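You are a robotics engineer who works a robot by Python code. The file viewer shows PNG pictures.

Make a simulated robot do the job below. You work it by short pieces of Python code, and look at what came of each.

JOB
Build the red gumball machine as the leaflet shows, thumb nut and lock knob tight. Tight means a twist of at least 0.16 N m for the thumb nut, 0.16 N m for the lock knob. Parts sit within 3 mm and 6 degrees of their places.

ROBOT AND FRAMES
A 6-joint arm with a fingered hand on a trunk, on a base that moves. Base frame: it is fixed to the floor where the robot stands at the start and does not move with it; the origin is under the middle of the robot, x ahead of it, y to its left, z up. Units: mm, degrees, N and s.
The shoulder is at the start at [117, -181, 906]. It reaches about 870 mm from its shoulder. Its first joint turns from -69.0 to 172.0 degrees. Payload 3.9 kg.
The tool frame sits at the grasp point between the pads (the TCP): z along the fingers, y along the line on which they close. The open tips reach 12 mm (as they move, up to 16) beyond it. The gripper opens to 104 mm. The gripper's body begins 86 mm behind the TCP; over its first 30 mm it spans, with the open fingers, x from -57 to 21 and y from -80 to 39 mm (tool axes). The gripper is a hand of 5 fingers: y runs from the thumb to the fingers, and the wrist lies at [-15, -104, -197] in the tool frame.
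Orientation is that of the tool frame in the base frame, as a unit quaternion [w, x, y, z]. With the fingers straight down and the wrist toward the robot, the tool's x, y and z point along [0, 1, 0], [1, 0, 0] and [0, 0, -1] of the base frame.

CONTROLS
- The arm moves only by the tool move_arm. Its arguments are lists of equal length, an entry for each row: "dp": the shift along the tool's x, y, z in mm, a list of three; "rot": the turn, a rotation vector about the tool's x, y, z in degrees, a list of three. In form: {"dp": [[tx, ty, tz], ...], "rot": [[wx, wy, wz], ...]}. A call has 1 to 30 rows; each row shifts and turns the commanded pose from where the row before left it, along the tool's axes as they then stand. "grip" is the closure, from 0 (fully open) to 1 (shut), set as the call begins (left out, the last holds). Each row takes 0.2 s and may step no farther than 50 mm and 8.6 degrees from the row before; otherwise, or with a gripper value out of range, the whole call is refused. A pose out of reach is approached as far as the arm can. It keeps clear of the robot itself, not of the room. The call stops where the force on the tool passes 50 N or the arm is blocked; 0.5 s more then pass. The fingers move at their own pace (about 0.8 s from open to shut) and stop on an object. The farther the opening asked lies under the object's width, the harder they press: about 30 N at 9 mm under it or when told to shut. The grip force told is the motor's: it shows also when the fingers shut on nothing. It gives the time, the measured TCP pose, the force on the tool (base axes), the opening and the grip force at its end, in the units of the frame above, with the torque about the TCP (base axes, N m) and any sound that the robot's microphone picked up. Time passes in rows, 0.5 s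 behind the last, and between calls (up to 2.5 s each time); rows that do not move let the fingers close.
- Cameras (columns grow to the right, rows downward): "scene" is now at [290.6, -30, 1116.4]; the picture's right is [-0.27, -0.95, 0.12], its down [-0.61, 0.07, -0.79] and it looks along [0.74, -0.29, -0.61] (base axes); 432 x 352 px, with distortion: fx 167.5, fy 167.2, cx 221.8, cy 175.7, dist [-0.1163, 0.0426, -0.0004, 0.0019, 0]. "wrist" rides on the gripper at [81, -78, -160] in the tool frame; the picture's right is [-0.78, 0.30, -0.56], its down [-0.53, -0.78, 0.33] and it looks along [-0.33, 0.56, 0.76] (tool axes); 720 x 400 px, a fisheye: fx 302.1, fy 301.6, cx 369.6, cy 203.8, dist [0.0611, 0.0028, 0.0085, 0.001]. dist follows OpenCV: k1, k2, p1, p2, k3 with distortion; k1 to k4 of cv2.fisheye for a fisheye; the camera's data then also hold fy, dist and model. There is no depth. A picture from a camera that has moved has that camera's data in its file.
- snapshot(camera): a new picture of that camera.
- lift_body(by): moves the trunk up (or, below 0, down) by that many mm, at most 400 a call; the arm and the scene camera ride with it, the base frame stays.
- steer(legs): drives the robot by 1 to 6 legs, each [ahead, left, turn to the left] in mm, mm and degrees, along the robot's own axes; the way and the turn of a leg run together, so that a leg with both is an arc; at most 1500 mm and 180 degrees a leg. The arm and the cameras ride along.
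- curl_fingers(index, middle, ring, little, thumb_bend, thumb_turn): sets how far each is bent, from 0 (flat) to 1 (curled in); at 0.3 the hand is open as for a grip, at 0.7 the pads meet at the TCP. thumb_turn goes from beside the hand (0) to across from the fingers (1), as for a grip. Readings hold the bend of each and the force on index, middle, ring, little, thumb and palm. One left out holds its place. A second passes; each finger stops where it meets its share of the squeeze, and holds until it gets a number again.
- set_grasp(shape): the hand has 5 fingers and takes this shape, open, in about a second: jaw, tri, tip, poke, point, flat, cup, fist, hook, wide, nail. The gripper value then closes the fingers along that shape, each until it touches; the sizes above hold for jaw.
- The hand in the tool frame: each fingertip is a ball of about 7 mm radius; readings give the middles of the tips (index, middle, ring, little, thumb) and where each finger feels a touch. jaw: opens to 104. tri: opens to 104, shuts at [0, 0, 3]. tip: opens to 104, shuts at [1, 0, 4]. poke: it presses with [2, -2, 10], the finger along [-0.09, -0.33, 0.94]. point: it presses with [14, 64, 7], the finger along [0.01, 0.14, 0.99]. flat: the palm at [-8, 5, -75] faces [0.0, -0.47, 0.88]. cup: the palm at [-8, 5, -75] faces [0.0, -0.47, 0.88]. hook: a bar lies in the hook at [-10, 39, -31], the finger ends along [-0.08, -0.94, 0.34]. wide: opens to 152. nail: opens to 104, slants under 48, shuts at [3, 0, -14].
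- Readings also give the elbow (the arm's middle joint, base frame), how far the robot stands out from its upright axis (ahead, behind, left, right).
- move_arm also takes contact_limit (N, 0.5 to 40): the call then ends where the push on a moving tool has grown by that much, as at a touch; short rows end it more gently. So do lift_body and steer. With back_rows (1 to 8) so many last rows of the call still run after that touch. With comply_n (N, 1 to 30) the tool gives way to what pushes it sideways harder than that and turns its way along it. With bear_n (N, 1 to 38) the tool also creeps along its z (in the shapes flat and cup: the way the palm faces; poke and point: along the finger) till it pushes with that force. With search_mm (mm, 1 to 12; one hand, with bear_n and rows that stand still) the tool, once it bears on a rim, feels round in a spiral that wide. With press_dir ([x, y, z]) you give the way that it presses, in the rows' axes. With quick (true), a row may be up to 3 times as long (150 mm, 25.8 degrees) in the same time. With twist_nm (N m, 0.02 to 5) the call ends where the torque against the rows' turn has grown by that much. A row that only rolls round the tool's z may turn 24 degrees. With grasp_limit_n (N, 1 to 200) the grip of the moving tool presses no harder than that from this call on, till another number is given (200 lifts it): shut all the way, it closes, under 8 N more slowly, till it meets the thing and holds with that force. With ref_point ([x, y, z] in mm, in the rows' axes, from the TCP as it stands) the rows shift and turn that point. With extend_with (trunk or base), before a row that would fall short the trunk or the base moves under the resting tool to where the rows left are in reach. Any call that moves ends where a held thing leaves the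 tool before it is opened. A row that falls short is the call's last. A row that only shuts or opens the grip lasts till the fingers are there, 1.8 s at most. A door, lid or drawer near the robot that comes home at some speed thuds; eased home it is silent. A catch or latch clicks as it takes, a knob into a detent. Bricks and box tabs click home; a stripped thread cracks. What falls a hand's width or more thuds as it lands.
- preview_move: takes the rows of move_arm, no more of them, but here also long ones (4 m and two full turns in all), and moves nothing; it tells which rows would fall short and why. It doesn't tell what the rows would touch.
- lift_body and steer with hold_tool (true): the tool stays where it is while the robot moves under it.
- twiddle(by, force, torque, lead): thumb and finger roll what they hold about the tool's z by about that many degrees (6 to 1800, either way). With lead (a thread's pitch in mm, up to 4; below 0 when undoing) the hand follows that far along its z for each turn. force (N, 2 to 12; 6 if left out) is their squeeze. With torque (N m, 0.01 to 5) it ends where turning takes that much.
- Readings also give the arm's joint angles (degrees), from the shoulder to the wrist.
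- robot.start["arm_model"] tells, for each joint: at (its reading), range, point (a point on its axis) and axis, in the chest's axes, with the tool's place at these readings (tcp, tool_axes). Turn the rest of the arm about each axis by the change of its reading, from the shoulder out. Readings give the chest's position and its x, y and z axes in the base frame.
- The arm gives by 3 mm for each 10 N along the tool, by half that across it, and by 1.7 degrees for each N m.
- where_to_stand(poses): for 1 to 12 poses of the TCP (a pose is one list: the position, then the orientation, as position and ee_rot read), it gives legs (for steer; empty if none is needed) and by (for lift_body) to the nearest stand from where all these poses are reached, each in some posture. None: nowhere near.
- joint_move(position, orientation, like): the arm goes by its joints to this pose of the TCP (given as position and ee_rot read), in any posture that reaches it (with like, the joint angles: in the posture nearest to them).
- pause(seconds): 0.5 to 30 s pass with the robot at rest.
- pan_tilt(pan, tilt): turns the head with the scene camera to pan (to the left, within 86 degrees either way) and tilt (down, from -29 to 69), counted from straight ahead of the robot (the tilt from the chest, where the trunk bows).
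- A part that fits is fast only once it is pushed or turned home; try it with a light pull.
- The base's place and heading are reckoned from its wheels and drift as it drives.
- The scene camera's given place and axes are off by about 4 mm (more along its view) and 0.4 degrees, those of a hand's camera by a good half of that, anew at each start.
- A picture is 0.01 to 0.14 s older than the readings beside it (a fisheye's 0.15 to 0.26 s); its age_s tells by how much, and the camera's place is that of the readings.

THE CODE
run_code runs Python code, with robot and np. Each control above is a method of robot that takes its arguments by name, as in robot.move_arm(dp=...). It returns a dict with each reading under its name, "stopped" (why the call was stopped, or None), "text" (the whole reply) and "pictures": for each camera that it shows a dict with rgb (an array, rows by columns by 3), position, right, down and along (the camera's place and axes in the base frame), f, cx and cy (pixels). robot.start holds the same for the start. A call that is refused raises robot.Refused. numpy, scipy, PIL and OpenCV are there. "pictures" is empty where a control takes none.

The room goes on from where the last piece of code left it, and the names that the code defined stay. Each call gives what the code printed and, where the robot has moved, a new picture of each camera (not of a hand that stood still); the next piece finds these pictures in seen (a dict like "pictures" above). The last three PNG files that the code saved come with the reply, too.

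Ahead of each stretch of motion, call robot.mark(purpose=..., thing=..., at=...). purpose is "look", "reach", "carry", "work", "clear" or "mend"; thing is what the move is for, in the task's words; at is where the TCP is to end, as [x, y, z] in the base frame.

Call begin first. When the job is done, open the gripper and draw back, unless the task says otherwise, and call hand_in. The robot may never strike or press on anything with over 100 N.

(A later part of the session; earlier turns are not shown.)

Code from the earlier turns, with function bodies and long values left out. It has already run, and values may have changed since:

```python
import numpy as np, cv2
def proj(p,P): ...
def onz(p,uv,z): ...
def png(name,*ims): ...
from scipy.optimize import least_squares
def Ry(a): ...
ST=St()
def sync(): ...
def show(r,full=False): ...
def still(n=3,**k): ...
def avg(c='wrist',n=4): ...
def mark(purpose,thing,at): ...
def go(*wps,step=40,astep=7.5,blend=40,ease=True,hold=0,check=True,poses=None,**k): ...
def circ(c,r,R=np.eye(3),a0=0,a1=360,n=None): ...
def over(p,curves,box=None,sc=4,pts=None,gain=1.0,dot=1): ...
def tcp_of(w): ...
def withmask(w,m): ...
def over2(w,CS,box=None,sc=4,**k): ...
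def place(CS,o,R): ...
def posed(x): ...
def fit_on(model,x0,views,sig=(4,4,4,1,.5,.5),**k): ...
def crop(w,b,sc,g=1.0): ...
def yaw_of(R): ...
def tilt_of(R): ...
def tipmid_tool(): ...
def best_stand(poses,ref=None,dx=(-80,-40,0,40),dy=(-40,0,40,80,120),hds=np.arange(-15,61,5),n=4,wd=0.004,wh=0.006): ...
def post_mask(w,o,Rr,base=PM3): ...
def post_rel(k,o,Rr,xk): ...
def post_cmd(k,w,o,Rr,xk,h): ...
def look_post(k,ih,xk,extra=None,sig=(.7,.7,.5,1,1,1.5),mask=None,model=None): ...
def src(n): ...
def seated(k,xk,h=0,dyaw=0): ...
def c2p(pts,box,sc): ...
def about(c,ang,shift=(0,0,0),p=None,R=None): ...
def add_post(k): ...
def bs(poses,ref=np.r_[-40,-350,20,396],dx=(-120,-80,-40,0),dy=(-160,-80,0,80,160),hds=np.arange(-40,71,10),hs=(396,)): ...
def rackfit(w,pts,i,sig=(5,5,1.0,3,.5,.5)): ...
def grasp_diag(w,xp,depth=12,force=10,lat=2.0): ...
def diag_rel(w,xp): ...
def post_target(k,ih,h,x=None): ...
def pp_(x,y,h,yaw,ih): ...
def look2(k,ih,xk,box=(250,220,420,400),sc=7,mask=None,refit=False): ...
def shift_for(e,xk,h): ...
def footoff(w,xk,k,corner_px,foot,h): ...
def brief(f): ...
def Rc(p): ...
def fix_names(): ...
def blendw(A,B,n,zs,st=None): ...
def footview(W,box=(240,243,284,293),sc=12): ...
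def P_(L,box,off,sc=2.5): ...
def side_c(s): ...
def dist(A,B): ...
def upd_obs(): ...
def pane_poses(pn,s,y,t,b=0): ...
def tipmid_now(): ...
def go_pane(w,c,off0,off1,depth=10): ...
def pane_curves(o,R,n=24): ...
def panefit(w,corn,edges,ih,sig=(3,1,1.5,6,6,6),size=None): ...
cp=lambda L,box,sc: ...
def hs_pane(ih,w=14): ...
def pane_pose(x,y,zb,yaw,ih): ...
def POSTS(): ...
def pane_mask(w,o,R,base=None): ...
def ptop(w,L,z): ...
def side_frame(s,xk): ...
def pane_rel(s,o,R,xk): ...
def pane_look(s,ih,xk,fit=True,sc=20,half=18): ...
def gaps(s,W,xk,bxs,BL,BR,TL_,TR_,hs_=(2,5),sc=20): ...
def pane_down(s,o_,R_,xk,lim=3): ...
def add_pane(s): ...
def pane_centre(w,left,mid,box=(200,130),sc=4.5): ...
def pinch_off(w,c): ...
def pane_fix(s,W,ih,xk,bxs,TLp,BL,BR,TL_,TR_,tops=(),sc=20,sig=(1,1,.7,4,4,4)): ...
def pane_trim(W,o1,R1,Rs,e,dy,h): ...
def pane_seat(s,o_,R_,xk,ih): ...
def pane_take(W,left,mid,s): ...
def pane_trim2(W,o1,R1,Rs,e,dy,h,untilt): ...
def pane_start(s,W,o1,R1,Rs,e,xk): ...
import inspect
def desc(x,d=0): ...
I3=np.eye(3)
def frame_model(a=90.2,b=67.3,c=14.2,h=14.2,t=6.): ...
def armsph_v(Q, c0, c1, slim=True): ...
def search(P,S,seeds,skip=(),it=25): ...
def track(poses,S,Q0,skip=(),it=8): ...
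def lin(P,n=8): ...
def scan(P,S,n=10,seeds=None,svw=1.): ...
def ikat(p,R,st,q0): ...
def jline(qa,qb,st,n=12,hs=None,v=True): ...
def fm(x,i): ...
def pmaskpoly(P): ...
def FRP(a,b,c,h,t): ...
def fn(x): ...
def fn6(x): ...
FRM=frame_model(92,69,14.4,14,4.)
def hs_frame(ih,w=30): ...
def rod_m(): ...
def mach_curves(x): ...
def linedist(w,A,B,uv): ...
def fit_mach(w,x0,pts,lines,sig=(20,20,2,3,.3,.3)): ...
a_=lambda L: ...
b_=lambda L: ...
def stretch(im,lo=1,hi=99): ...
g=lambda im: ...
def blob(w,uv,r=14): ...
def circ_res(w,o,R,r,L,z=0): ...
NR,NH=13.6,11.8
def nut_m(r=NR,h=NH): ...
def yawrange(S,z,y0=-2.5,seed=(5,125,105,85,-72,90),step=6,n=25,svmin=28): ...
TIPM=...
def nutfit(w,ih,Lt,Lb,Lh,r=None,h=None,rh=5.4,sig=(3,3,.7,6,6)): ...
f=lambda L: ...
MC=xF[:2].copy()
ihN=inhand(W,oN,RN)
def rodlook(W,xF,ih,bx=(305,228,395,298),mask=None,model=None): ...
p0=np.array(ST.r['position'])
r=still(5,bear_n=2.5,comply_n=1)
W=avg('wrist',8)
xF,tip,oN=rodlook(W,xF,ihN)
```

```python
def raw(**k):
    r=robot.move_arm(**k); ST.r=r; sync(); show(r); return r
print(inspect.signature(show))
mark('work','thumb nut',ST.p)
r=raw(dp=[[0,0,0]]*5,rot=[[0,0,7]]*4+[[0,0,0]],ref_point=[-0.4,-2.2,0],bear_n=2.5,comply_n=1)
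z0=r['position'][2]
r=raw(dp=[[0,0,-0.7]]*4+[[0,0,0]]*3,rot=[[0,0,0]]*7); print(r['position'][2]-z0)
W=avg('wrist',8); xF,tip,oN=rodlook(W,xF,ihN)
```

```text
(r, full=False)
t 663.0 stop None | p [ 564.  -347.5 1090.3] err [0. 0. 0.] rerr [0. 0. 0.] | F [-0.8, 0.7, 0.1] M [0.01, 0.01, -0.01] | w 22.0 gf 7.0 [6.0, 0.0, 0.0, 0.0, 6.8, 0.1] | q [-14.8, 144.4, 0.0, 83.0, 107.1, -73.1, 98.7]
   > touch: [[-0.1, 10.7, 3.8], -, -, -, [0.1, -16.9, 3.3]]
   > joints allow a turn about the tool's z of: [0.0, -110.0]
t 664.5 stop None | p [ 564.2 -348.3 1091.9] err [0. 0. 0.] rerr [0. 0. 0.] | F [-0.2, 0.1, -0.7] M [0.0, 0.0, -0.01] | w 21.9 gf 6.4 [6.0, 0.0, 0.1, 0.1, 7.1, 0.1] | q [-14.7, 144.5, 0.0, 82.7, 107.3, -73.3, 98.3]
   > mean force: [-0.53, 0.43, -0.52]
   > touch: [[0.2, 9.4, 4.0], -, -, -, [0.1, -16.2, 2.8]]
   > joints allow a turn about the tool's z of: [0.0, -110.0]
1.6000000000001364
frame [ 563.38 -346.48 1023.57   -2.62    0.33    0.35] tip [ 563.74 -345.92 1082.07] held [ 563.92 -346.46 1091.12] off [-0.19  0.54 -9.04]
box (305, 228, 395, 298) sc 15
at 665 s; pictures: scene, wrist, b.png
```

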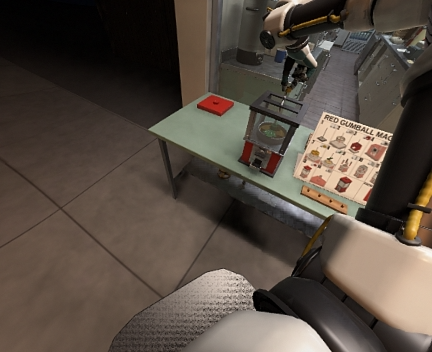

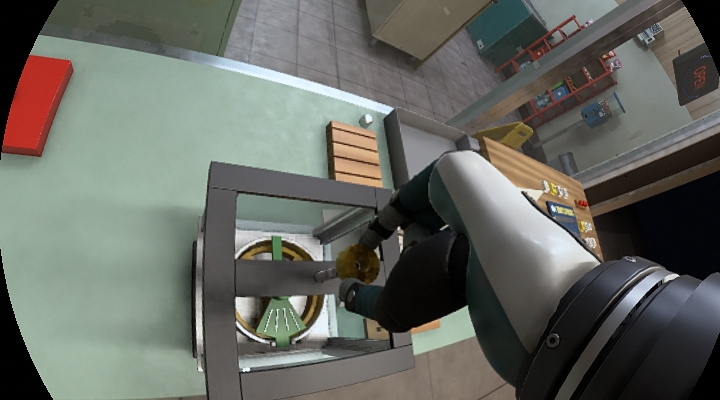

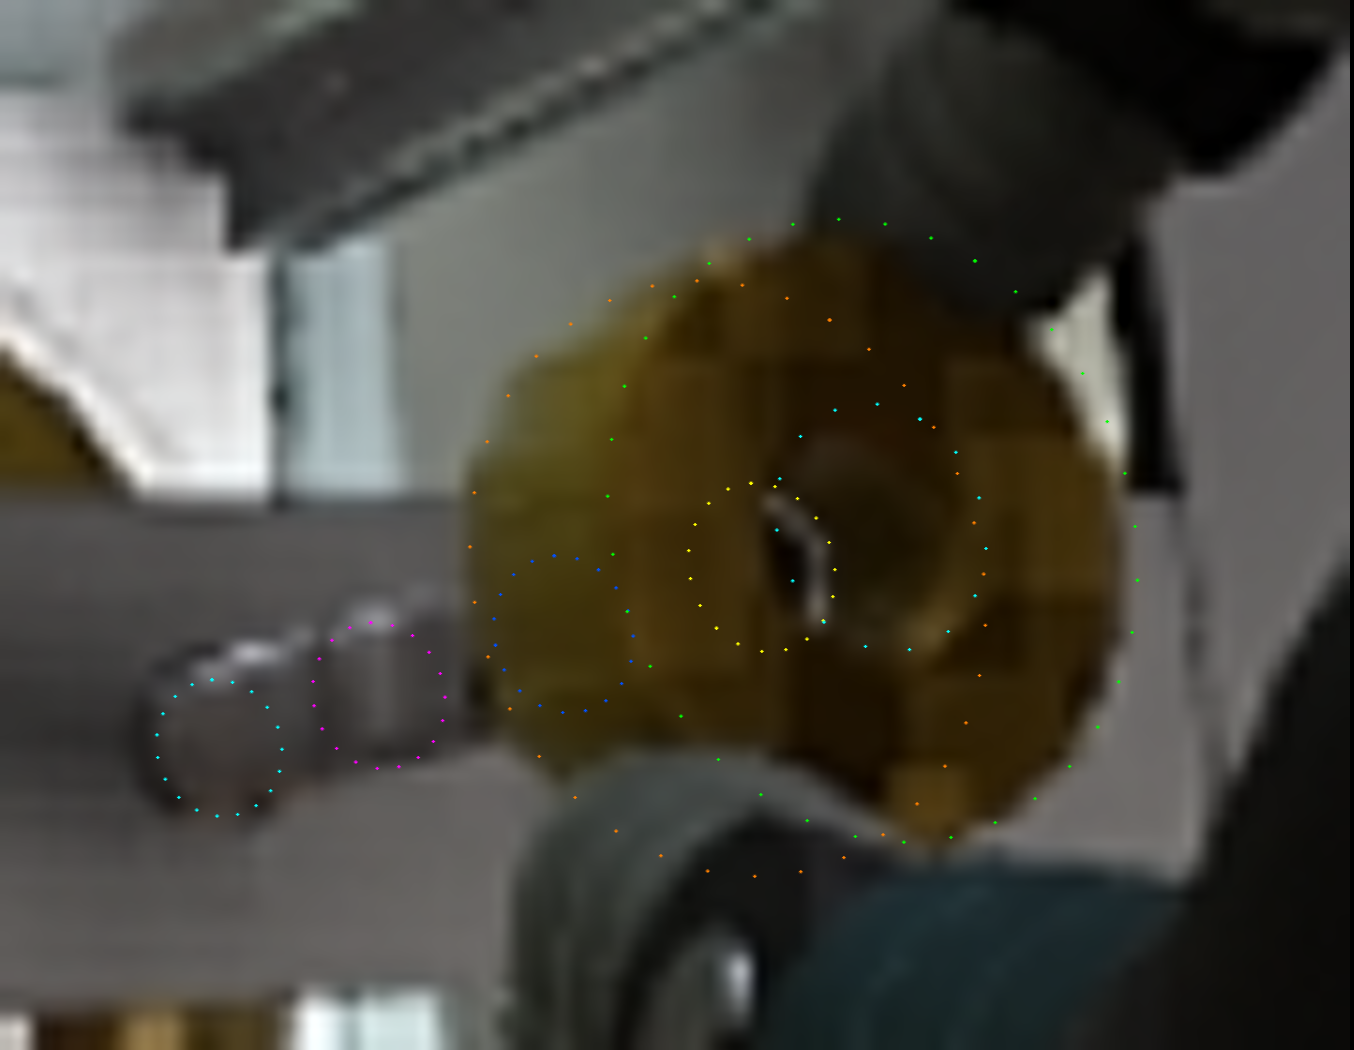

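```python
p0=np.array(ST.r['position']); mark('carry','thumb nut',p0-[0,0,20])
r=raw(dp=[[0,0,2.5]]*8,rot=[[0,0,-3.5]]*8,ref_point=[-0.4,-2.5,0],contact_limit=2.5,comply_n=1); print(np.array(r['position'])-p0)
W=avg('wrist',8); xF,tip,oN=rodlook(W,xF,ihN)
```

```text
t 666.7 stop None | p [ 564.5 -347.7 1073.2] err [0. 0. 0.] rerr [0. 0. 0.] | F [0.0, 0.8, -0.4] M [-0.03, -0.02, -0.01] | w 21.5 gf 6.7 [6.5, 0.1, 0.0, 0.1, 6.4, 0.0] | q [-4.7, 132.9, 0.0, 93.7, 93.6, -62.3, 80.6]
   > touch: [[0.1, 9.8, 3.5], -, -, -, [0.4, -16.1, 2.9]]
   > joints allow a turn about the tool's z of: [40.0, -80.0]
[  0.3   0.6 -18.7]
frame [ 562.11 -346.48 1023.04   -2.21    0.22    0.13] tip [ 562.24 -345.8  1081.54] held [ 562.84 -346.41 1071.82] off [-0.59  0.6   9.72]
box (305, 228, 395, 298) sc 15
at 667 s; pictures: scene, wrist, b.png
```

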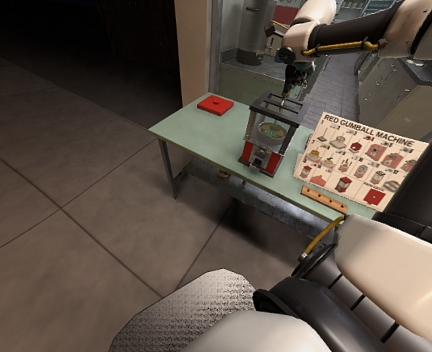

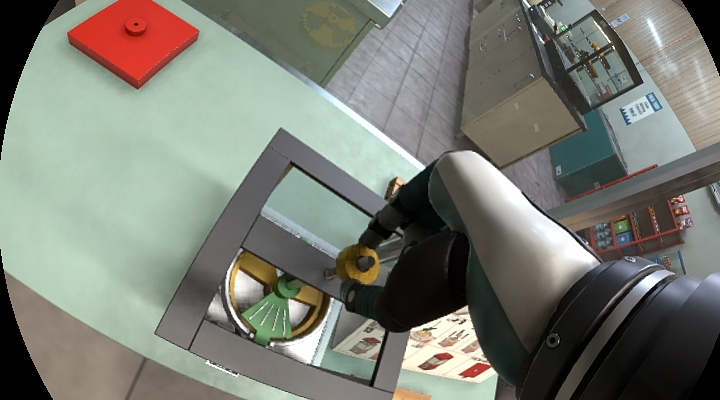

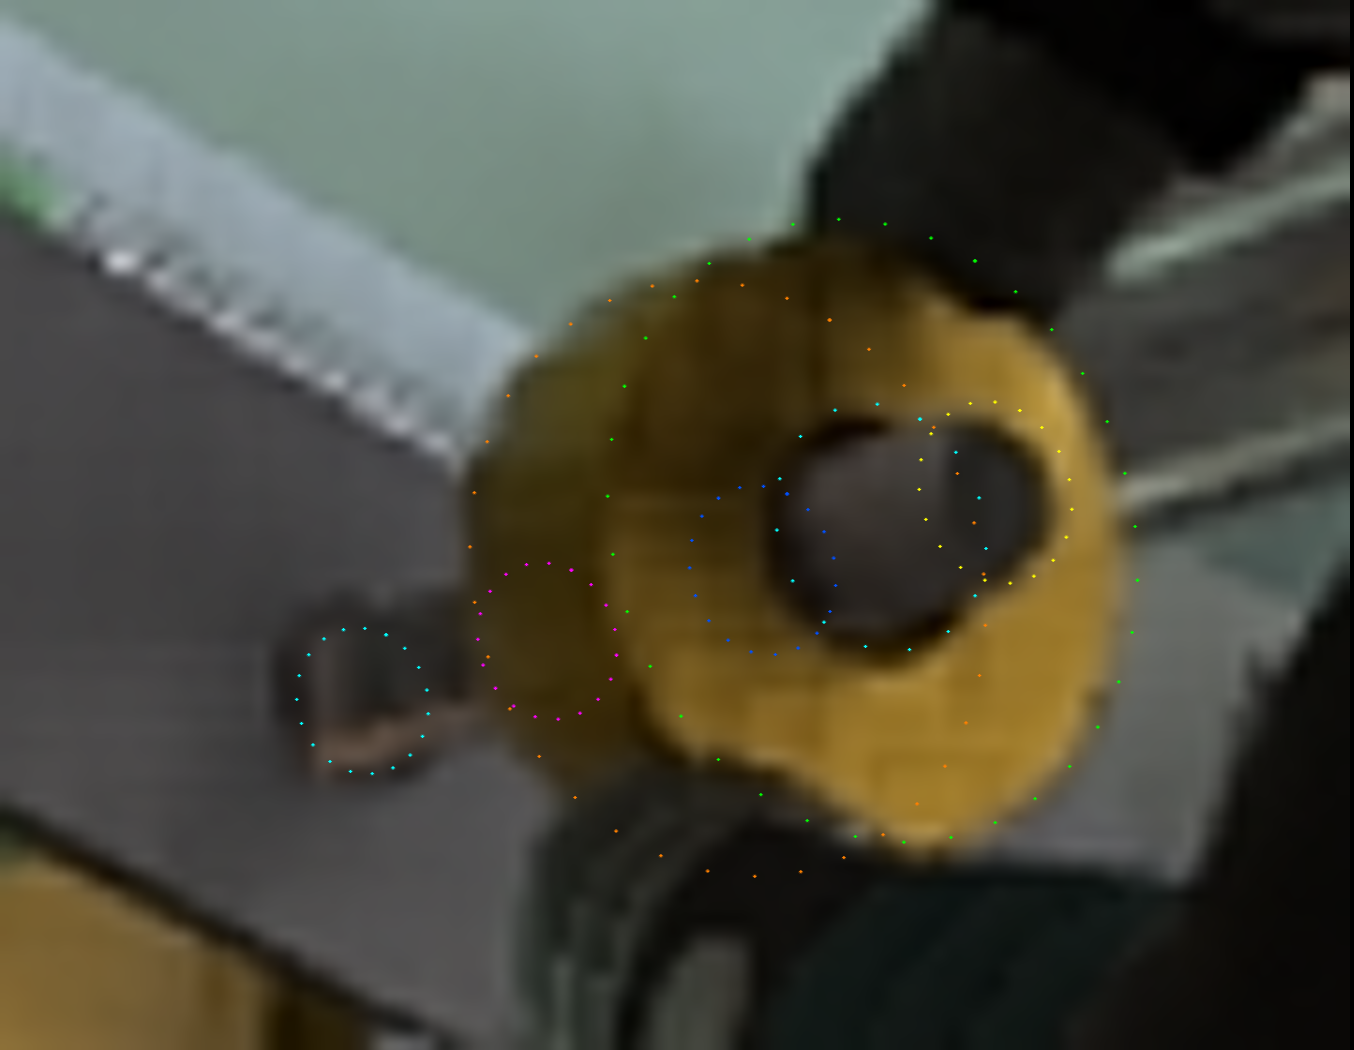

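```python
cN=np.array([-0.4,-2.6,5.]); c0=ST.p+ST.R@cN; R4=ST.R@Ry(4)
w=[(c0+[-.3,.3,-10]-R4@cN,R4),(c0+[-.3,.3,-40]-R4@cN,R4)]
mark('carry','thumb nut',w[-1][0]+[0,0,6]); p0=np.array(ST.r['position'])
r=go(*w,step=2.5,astep=1.2,blend=2,contact_limit=2.5,comply_n=1); print(np.array(r['position'])-p0,r['fingertips'])
W=avg('wrist',8); xF,tip,oN=rodlook(W,xF,ihN,bx=(335,218,425,288))
```

```text
t 669.7 stop stopped in row 13: the force on the tool changed by as much as was asked; the commanded pose now lies on the row's line, as far along as the tool got | p [ 562.8 -347.  1044.6] err [-1.38  0.75 11.38] rerr [-0.02  0.18  0.25] | F [0.6, 2.3, 0.7] M [0.0, 0.04, 0.0] | w 21.1 gf 6.7 [6.9, 0.1, 0.0, 0.0, 6.1, 0.0] | q [-2.4, 126.1, 0.0, 98.1, 85.9, -61.6, 86.1]
   > touch: [[-0.5, 11.0, 4.3], -, -, -, [0.3, -15.5, 2.8]]
   > joints allow a turn about the tool's z of: [50.0, -80.0]
   > stopped in row 13: the force on the tool changed by as much as was asked; the commanded pose now lies on the row's line, as far along as the tool got
[ -1.7   0.7 -28.6] [[-0.2, 15.1, 3.9], [-9.7, -2.0, -59.0], [-25.5, -3.9, -64.8], [-37.6, -5.0, -71.4], [-0.1, -20.8, 2.6]]
frame [ 562.22 -345.85 1024.92   -2.34    0.44    0.48] tip [ 562.71 -345.39 1083.42] held [ 561.9  -345.63 1044.83] off [ 0.81  0.24 38.59]
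box (335, 218, 425, 288) sc 15
at 670 s; pictures: scene, wrist, b.png
```

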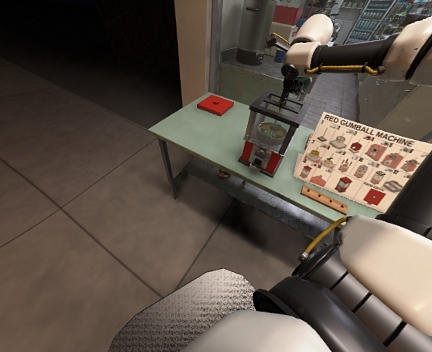

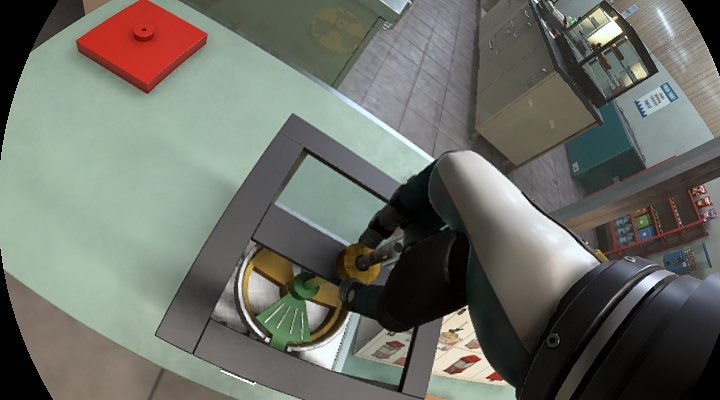

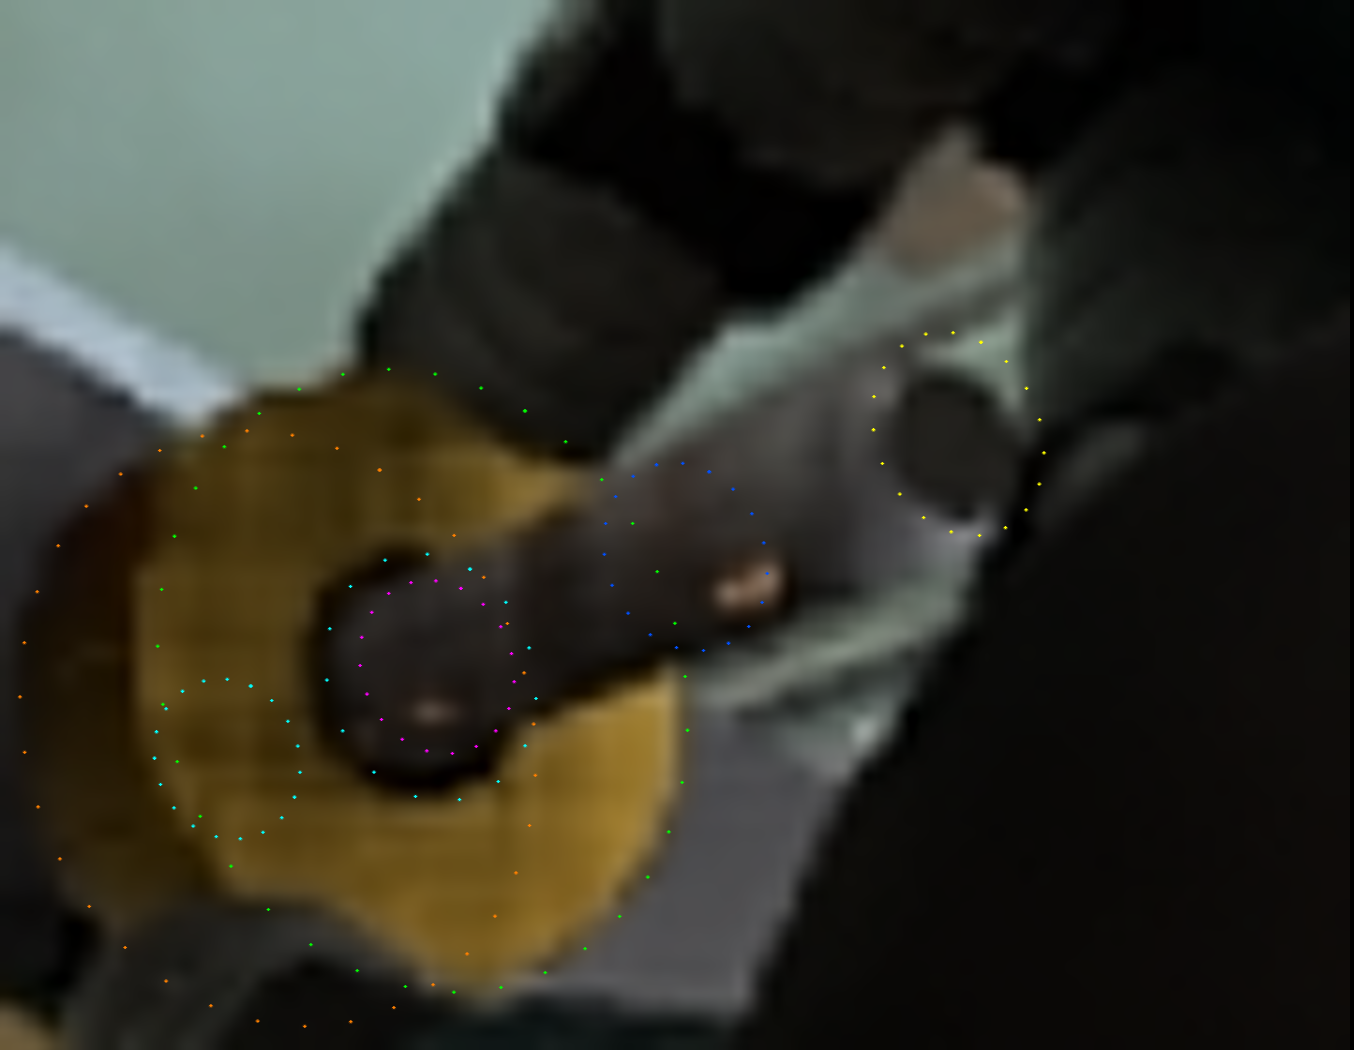

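```python
mark('work','thumb nut',ST.p); p0=np.array(ST.r['position'])
r=still(6,bear_n=2.5,comply_n=1); print(np.array(r['position'])-p0)
W=avg('wrist',8); xF,tip,oN=rodlook(W,xF,ihN,bx=(325,218,415,288))
```

```text
t 671.1 stop None | p [ 562.7 -345.1 1044. ] err [-0.1  1.9 -0.6] rerr [ 0.16 -0.16 -0.33] | F [0.5, 0.8, 3.0] M [0.01, 0.02, -0.02] | w 21.1 gf 7.1 [6.7, 0.0, 0.0, 0.0, 6.8, 0.0] | q [-2.7, 126.2, 0.0, 98.0, 85.8, -61.4, 86.4]
   > mean force: [0.14, 0.31, 2.32]
   > touch: [[-0.7, 10.1, 4.0], -, -, -, [0.1, -15.9, 3.0]]
   > joints allow a turn about the tool's z of: [50.0, -80.0]
[-0.1  1.9 -0.6]
frame [ 563.48 -346.57 1023.38   -2.28    0.39    0.27] tip [ 563.76 -346.07 1081.88] held [ 563.03 -346.05 1042.88] off [ 0.72 -0.02 39.  ]
box (325, 218, 415, 288) sc 15
at 671 s; pictures: scene, wrist, b.png
```

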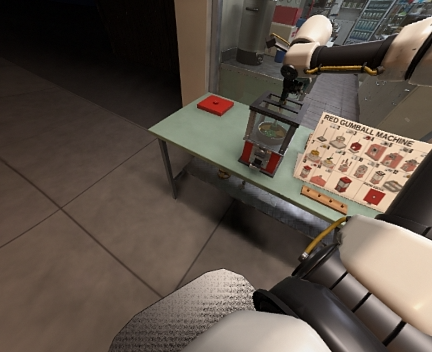

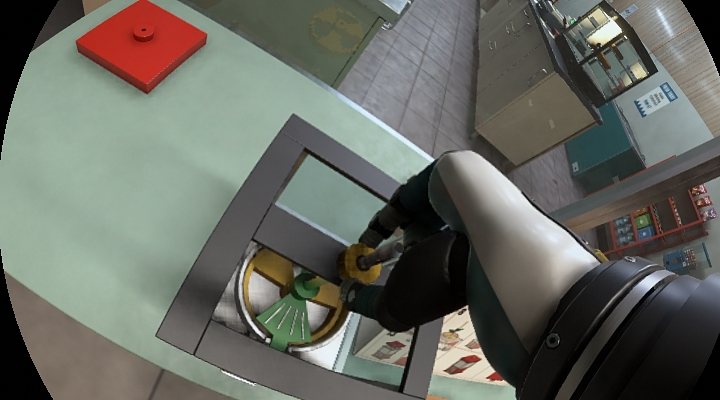

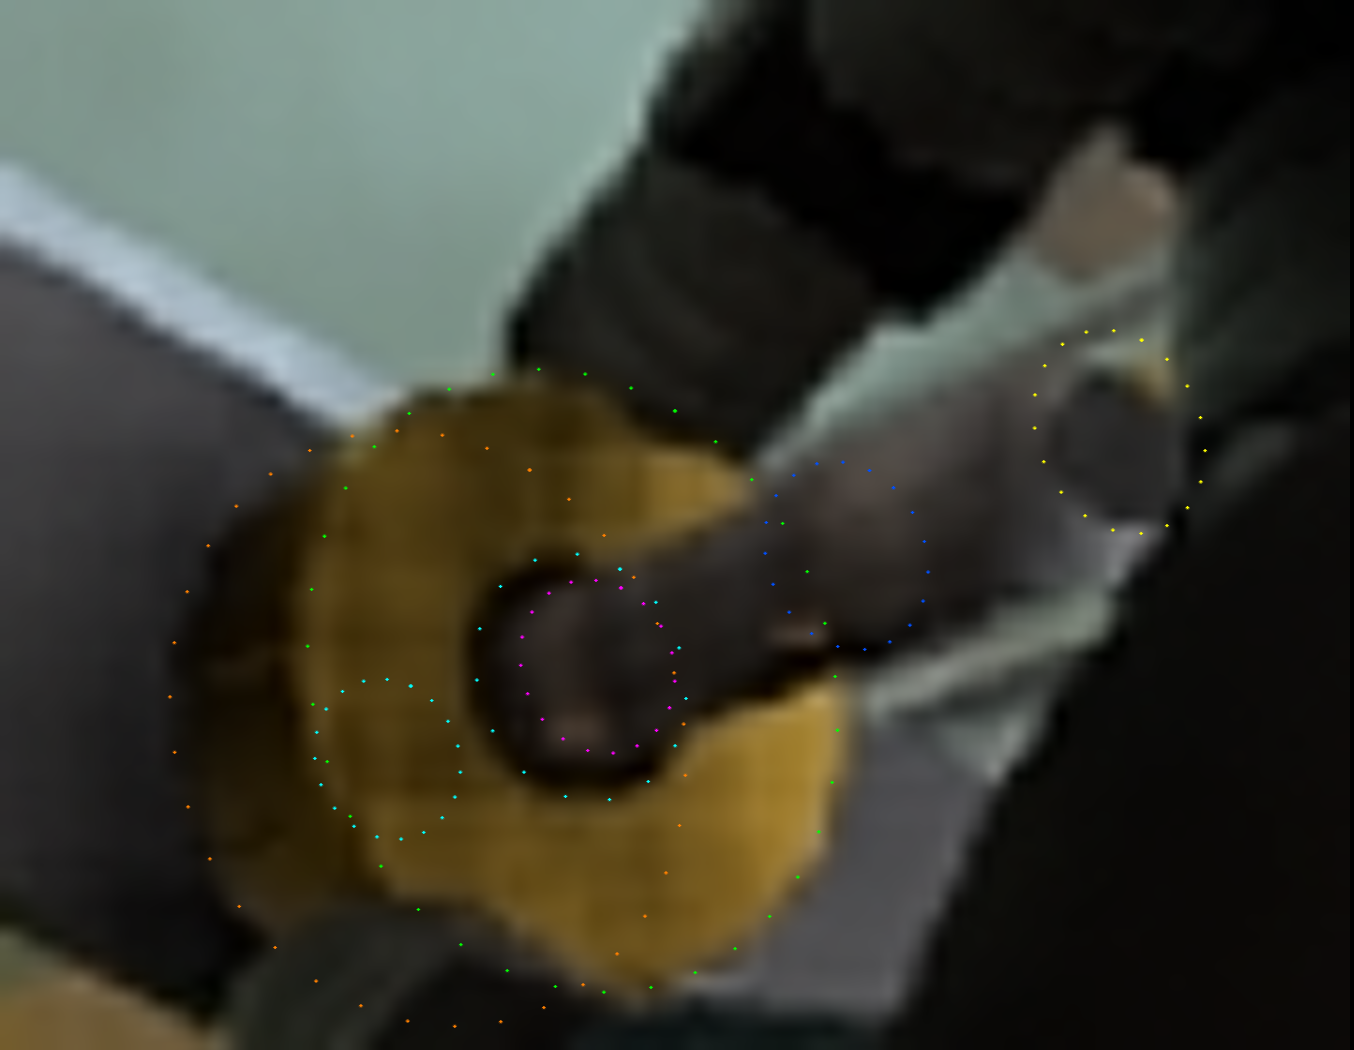

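```python
def twid(**k):
    r=robot.twiddle(**k); ST.r=r; sync(); show(r); print({a:b for a,b in r.items() if a not in('pictures','text','stopped','time_s','position','ee_rot','force','moment','width','finger_force','shape','joint angles','elbow','chest position','chest axes','head pan, tilt','stands out','robot x, y, heading','trunk travel left (down, up)')}); return r
mark('work','thumb nut',ST.p-[0,0,2])
r=twid(by=360,lead=2.0,torque=0.2,force=6)
W=avg('wrist',8); xF,tip,oN=rodlook(W,xF,ihN,bx=(325,218,415,288))
```

```text
t 691.6 stop None | p [ 563.7 -345.2 1042.2] err [0. 0. 0.] rerr [0. 0. 0.] | F [-0.8, -0.5, -0.2] M [0.01, -0.01, -0.03] | w 27.3 gf 0.2 [0.0, 0.0, 0.1, 0.0, 0.0, 0.1] | q [-2.7, 125.8, 0.0, 98.3, 85.3, -61.5, 86.7]
   > fingers rolled: 359.0
   > strokes: 10
{'bend': [0.61, 0.95, 0.97, 0.99, 0.61, 1.0], 'finger forces': [0.0, 0.0, 0.1, 0.0, 0.0, 0.1], 'fingertips': [[6.0, 18.6, 4.7], [-9.3, -3.2, -50.5], [-23.7, -6.1, -59.5], [-35.6, -6.8, -65.9], [-6.7, -23.6, 3.8]], 'fingers rolled': 359.0, 'strokes': 10}
frame [ 563.1  -345.19 1024.62   -2.24    0.45    0.28] tip [ 563.38 -344.75 1083.12] held [ 562.69 -344.82 1040.92] off [ 0.69  0.07 42.2 ]
box (325, 218, 415, 288) sc 15
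at 692 s; pictures: scene, wrist, b.png
```

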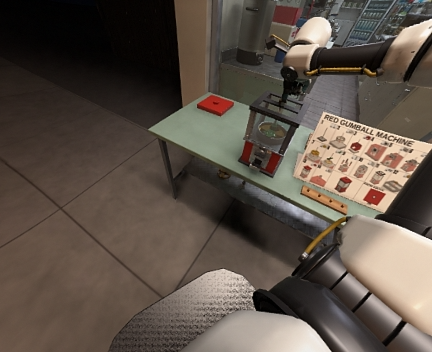

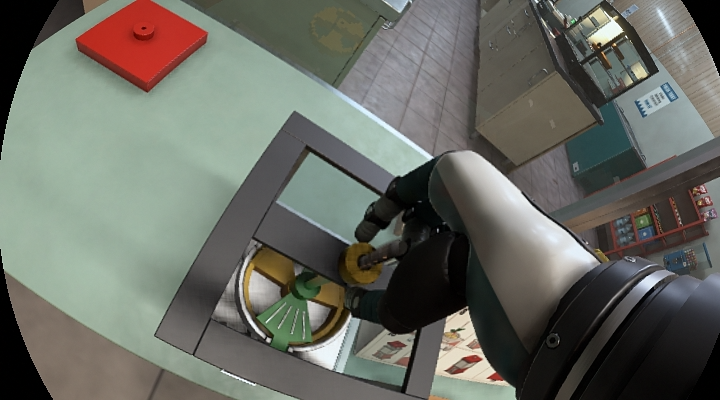

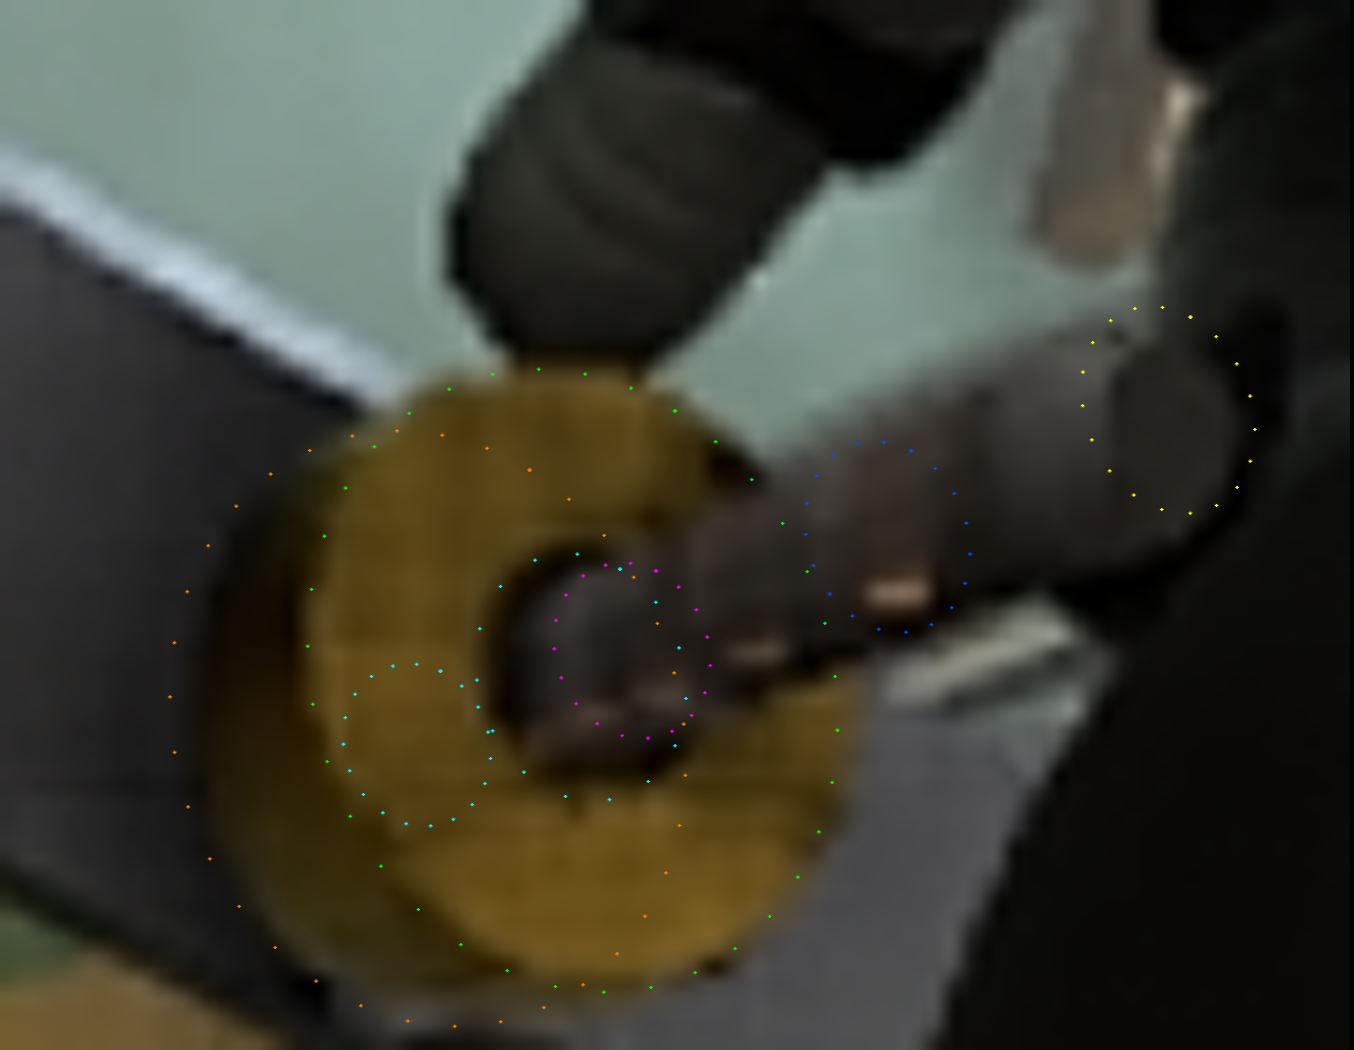

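```python
def nut_h(W,xF,hole,tipuv,bx):
    o,R_=posed(xF); t=onz(W,cp([tipuv],bx,15),o[2]+58.5); c=np.r_[t[:2]*.3+o[:2]*.7,0]
    zs=np.arange(o[2]+5,o[2]+30,.05); U=proj(W,np.c_[np.tile(c[:2],(len(zs),1)),zs]); d=np.linalg.norm(U-cp([hole],bx,15)[0],axis=1); j=d.argmin()
    print('tip',t.round(2),'frame',o.round(2),'nut top above frame %.2f miss %.2f px'%(zs[j]-o[2],d[j])); return zs[j]-o[2]
nut_h(W,xF,(596,662),(1168,428),(325,218))
f=lambda L:cp(L,(325,218),15)
o,R_=posed(xF)
s=least_squares(lambda x:np.r_[circ_res(W,x,I3,NR,f([(300,620),(325,740),(390,850),(500,955),(600,992),(720,965),(810,870),(860,720),(700,420),(570,362),(440,385),(340,480)]))+circ_res(W,x,I3,NR,f([(200,640),(205,800),(265,930),(380,1005)]),-NH),(x[:2]-o[:2]-[0.1,.2])/.3],o+[0,0,17]); print(s.x-o,np.abs(s.fun).max())
```

```text
tip [ 562.67 -344.89 1083.12] frame [ 563.1  -345.19 1024.62] nut top above frame 17.15 miss 0.51 px
[ 0.03  0.15 16.42] 0.8576863080263416
at 692 s; pictures: none, as the robot has not moved
```

```python
mark('work','thumb nut',ST.p-[0,0,5])
r=twid(by=1000,lead=2.4,torque=0.22,force=8)
W=avg('wrist',8); xF,tip,oN=rodlook(W,xF,ihN,bx=(325,218,415,288))
```

```text
t 749.0 stop the twist at the wrist rose to the torque asked for | p [ 564.9 -343.2 1035.9] err [0. 0. 0.] rerr [0. 0. 0.] | F [0.2, -1.7, 0.2] M [0.02, -0.03, 0.01] | w 27.2 gf 0.0 [0.0, 1.4, 0.1, 0.0, 0.5, 0.1] | q [-0.4, 121.9, 0.0, 99.2, 82.7, -59.2, 79.9]
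   > mean force: [-0.17, -1.73, -0.05]
   > touch: [-, [-1.8, -4.1, -41.2], -, -, [-2.2, -17.0, 1.8]]
   > fingers rolled: 840.0
   > strokes: 21
   > stopped: the twist at the wrist rose to the torque asked for
{'mean force': [-0.17, -1.73, -0.05], 'bend': [0.61, 1.0, 1.0, 1.0, 0.57, 1.0], 'finger forces': [0.0, 1.4, 0.1, 0.0, 0.5, 0.1], 'fingertips': [[0.9, 18.6, 3.8], [-8.1, -2.5, -59.3], [-24.9, -4.9, -66.0], [-36.6, -5.1, -70.0], [-4.5, -23.8, 1.8]], 'touch': [None, [-1.8, -4.1, -41.2], None, None, [-2.2, -17.0, 1.8]], 'fingers rolled': 840.0, 'strokes': 21}
frame [ 563.58 -347.1  1026.24   -2.17    0.63    0.57] tip [ 564.16 -346.84 1084.74] held [ 563.11 -344.3  1037.88] off [ 1.05 -2.55 46.85]
box (325, 218, 415, 288) sc 15
at 749 s; pictures: scene, wrist, b.png
```

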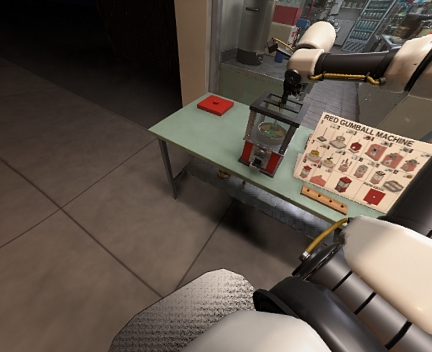

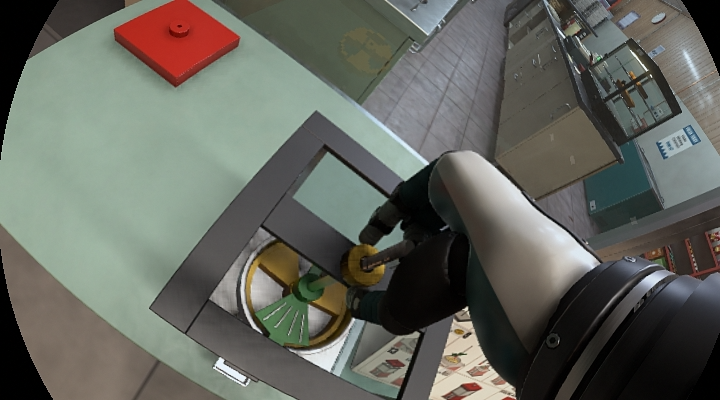

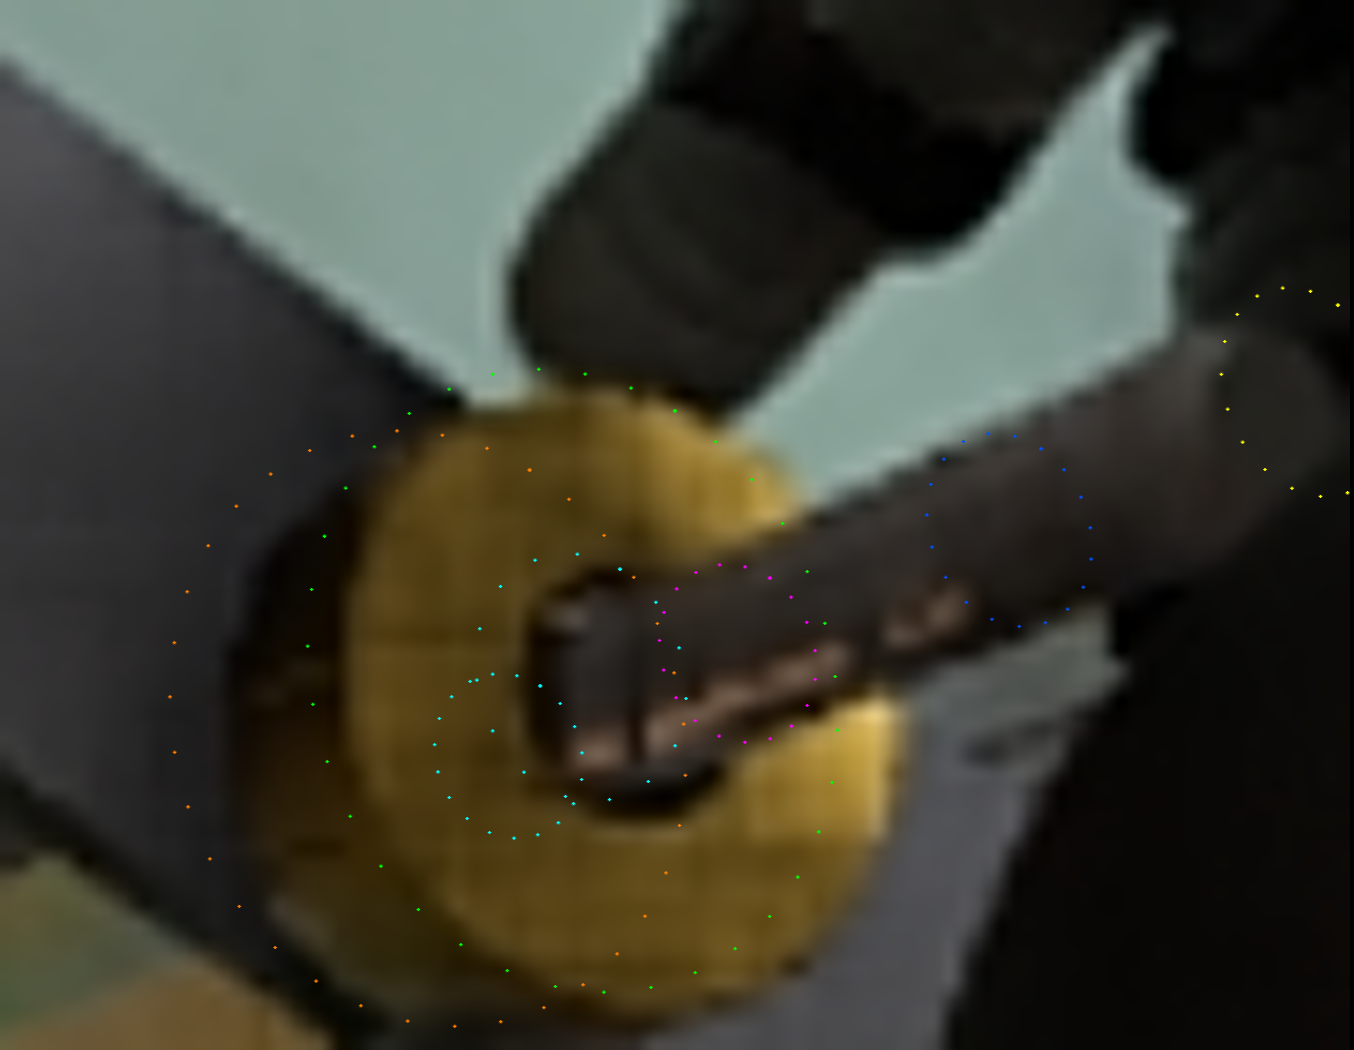

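```python
o,R_=posed(xF); print(yaw_of(ST.R),tilt_of(ST.R))
s=least_squares(lambda x:np.r_[circ_res(W,x,I3,NR,f([(342,650),(365,790),(440,905),(540,990),(650,1022),(770,985),(860,900),(905,740),(780,470),(620,385),(480,410),(385,480)]))+circ_res(W,x,I3,NR,f([(228,680),(235,830),(290,950),(390,1030)]),-NH),(x[:2]-o[:2]-[0.1,.2])/.3],o+[0,0,13]); print(s.x-o,np.abs(s.fun).max())
nut_h(W,xF,(630,692),(1290,410),(325,218))
png('a.png',over2(W,place(FRM,o,R_),(130,60,500,400),3.6))
sc_=avg('scene',8); u=proj(sc_,np.r_[MC,1030])[0]; png('c.png',np.array(crop(sc_,(int(u[0])-40,int(u[1])-30,int(u[0])+40,int(u[1])+75),10)))
```

```text
4.526162903294688 3.8752158477775676
[-0.    0.3  11.21] 1.1448117754050458
tip [ 563.05 -346.4  1084.74] frame [ 563.58 -347.1  1026.24] nut top above frame 11.75 miss 0.63 px
box (130, 60, 500, 400) sc 3.6
at 749 s; pictures: a.png, c.png
```

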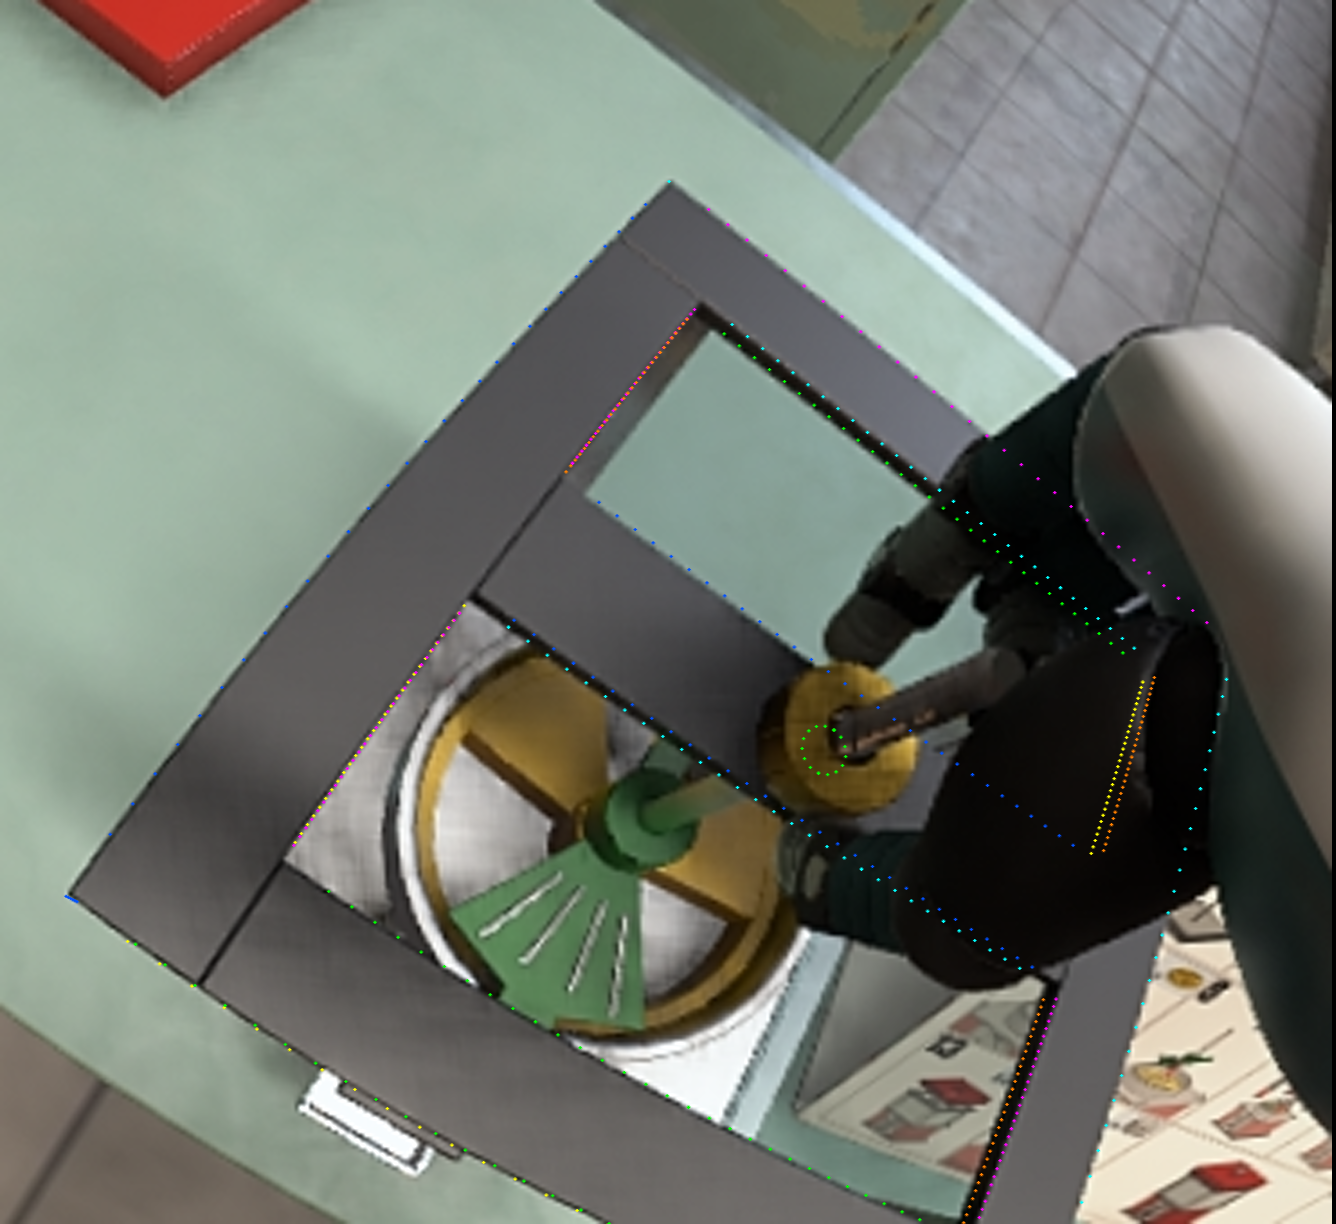

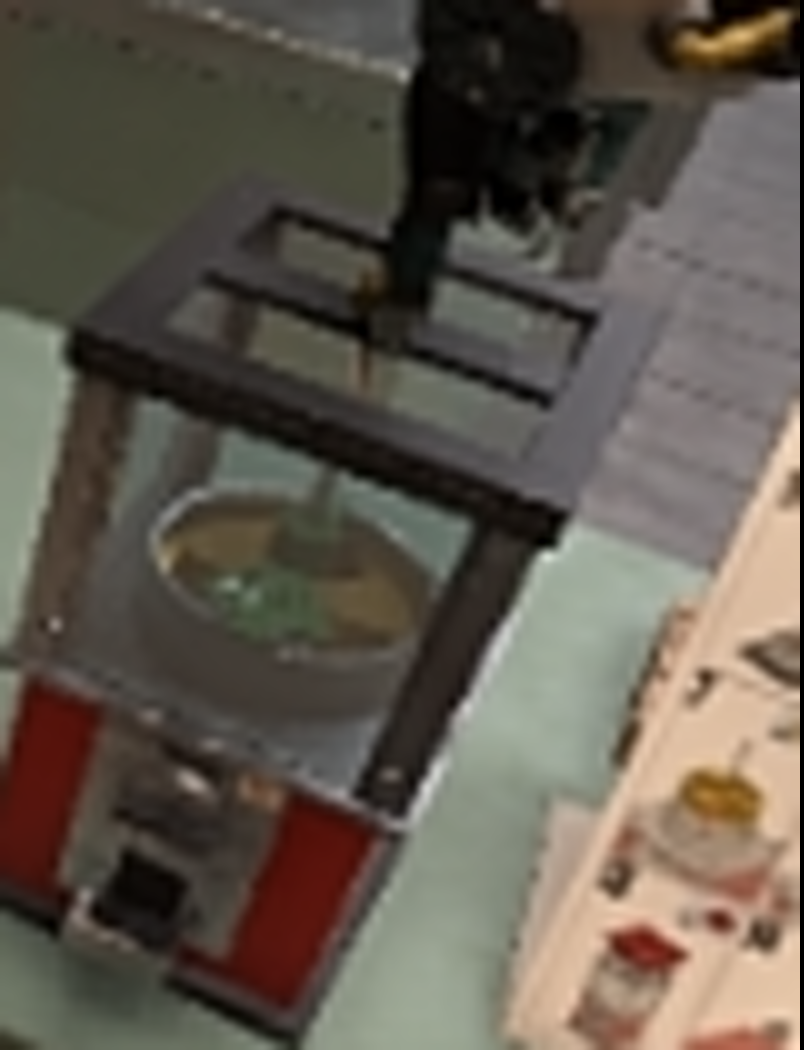

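```python
p,R=tcp_of(W); ax=np.array([563.5,-346.7,1035.]); d=ax-(p+R@[0,-1.5,3.5]); d[2]=0.5; print(d)
mark('work','thumb nut',ST.p+d)
r=go((ST.p+d,ST.R),hold=1)
r=still(4,grip=1,grasp_limit_n=20); print(r['fingertips'],r.get('touch'))
```

```text
[-0.06 -3.03  0.5 ]
t 749.5 stop None | p [ 564.8 -347.4 1035.9] err [-0.04 -1.17 -0.5 ] rerr [ 0. -0.  0.] | F [-0.5, 0.1, -0.3] M [0.02, 0.0, -0.01] | w 26.9 gf 0.1 [0.0, 0.0, 0.0, 0.0, 0.3, 0.0] | q [0.2, 121.2, 0.0, 99.4, 82.2, -59.8, 79.6]
   > joints allow a turn about the tool's z of: [60.0, -70.0]
t 751.3 stop None | p [ 564.  -348.3 1035.2] err [-0.84 -2.07 -1.2 ] rerr [-0.24 -0.08 -0.33] | F [0.4, -3.3, -0.4] M [-0.01, 0.0, -0.07] | w 16.2 gf 19.9 [18.9, 0.0, 0.1, 0.0, 18.6, 0.0] | q [0.5, 120.9, 0.0, 99.5, 81.9, -60.3, 79.6]
   > mean force: [0.15, -1.79, 0.04]
   > touch: [[1.7, 9.6, 3.3], -, -, -, [-0.4, -15.9, 3.2]]
   > joints allow a turn about the tool's z of: [60.0, -70.0]
[[0.7, 13.6, 4.0], [-8.8, -2.9, -57.5], [-23.9, -5.4, -64.6], [-35.9, -6.8, -70.3], [-3.1, -20.1, 3.6]] [[1.7, 9.6, 3.3], None, None, None, [-0.4, -15.9, 3.2]]
at 751 s; pictures: scene, wrist
```

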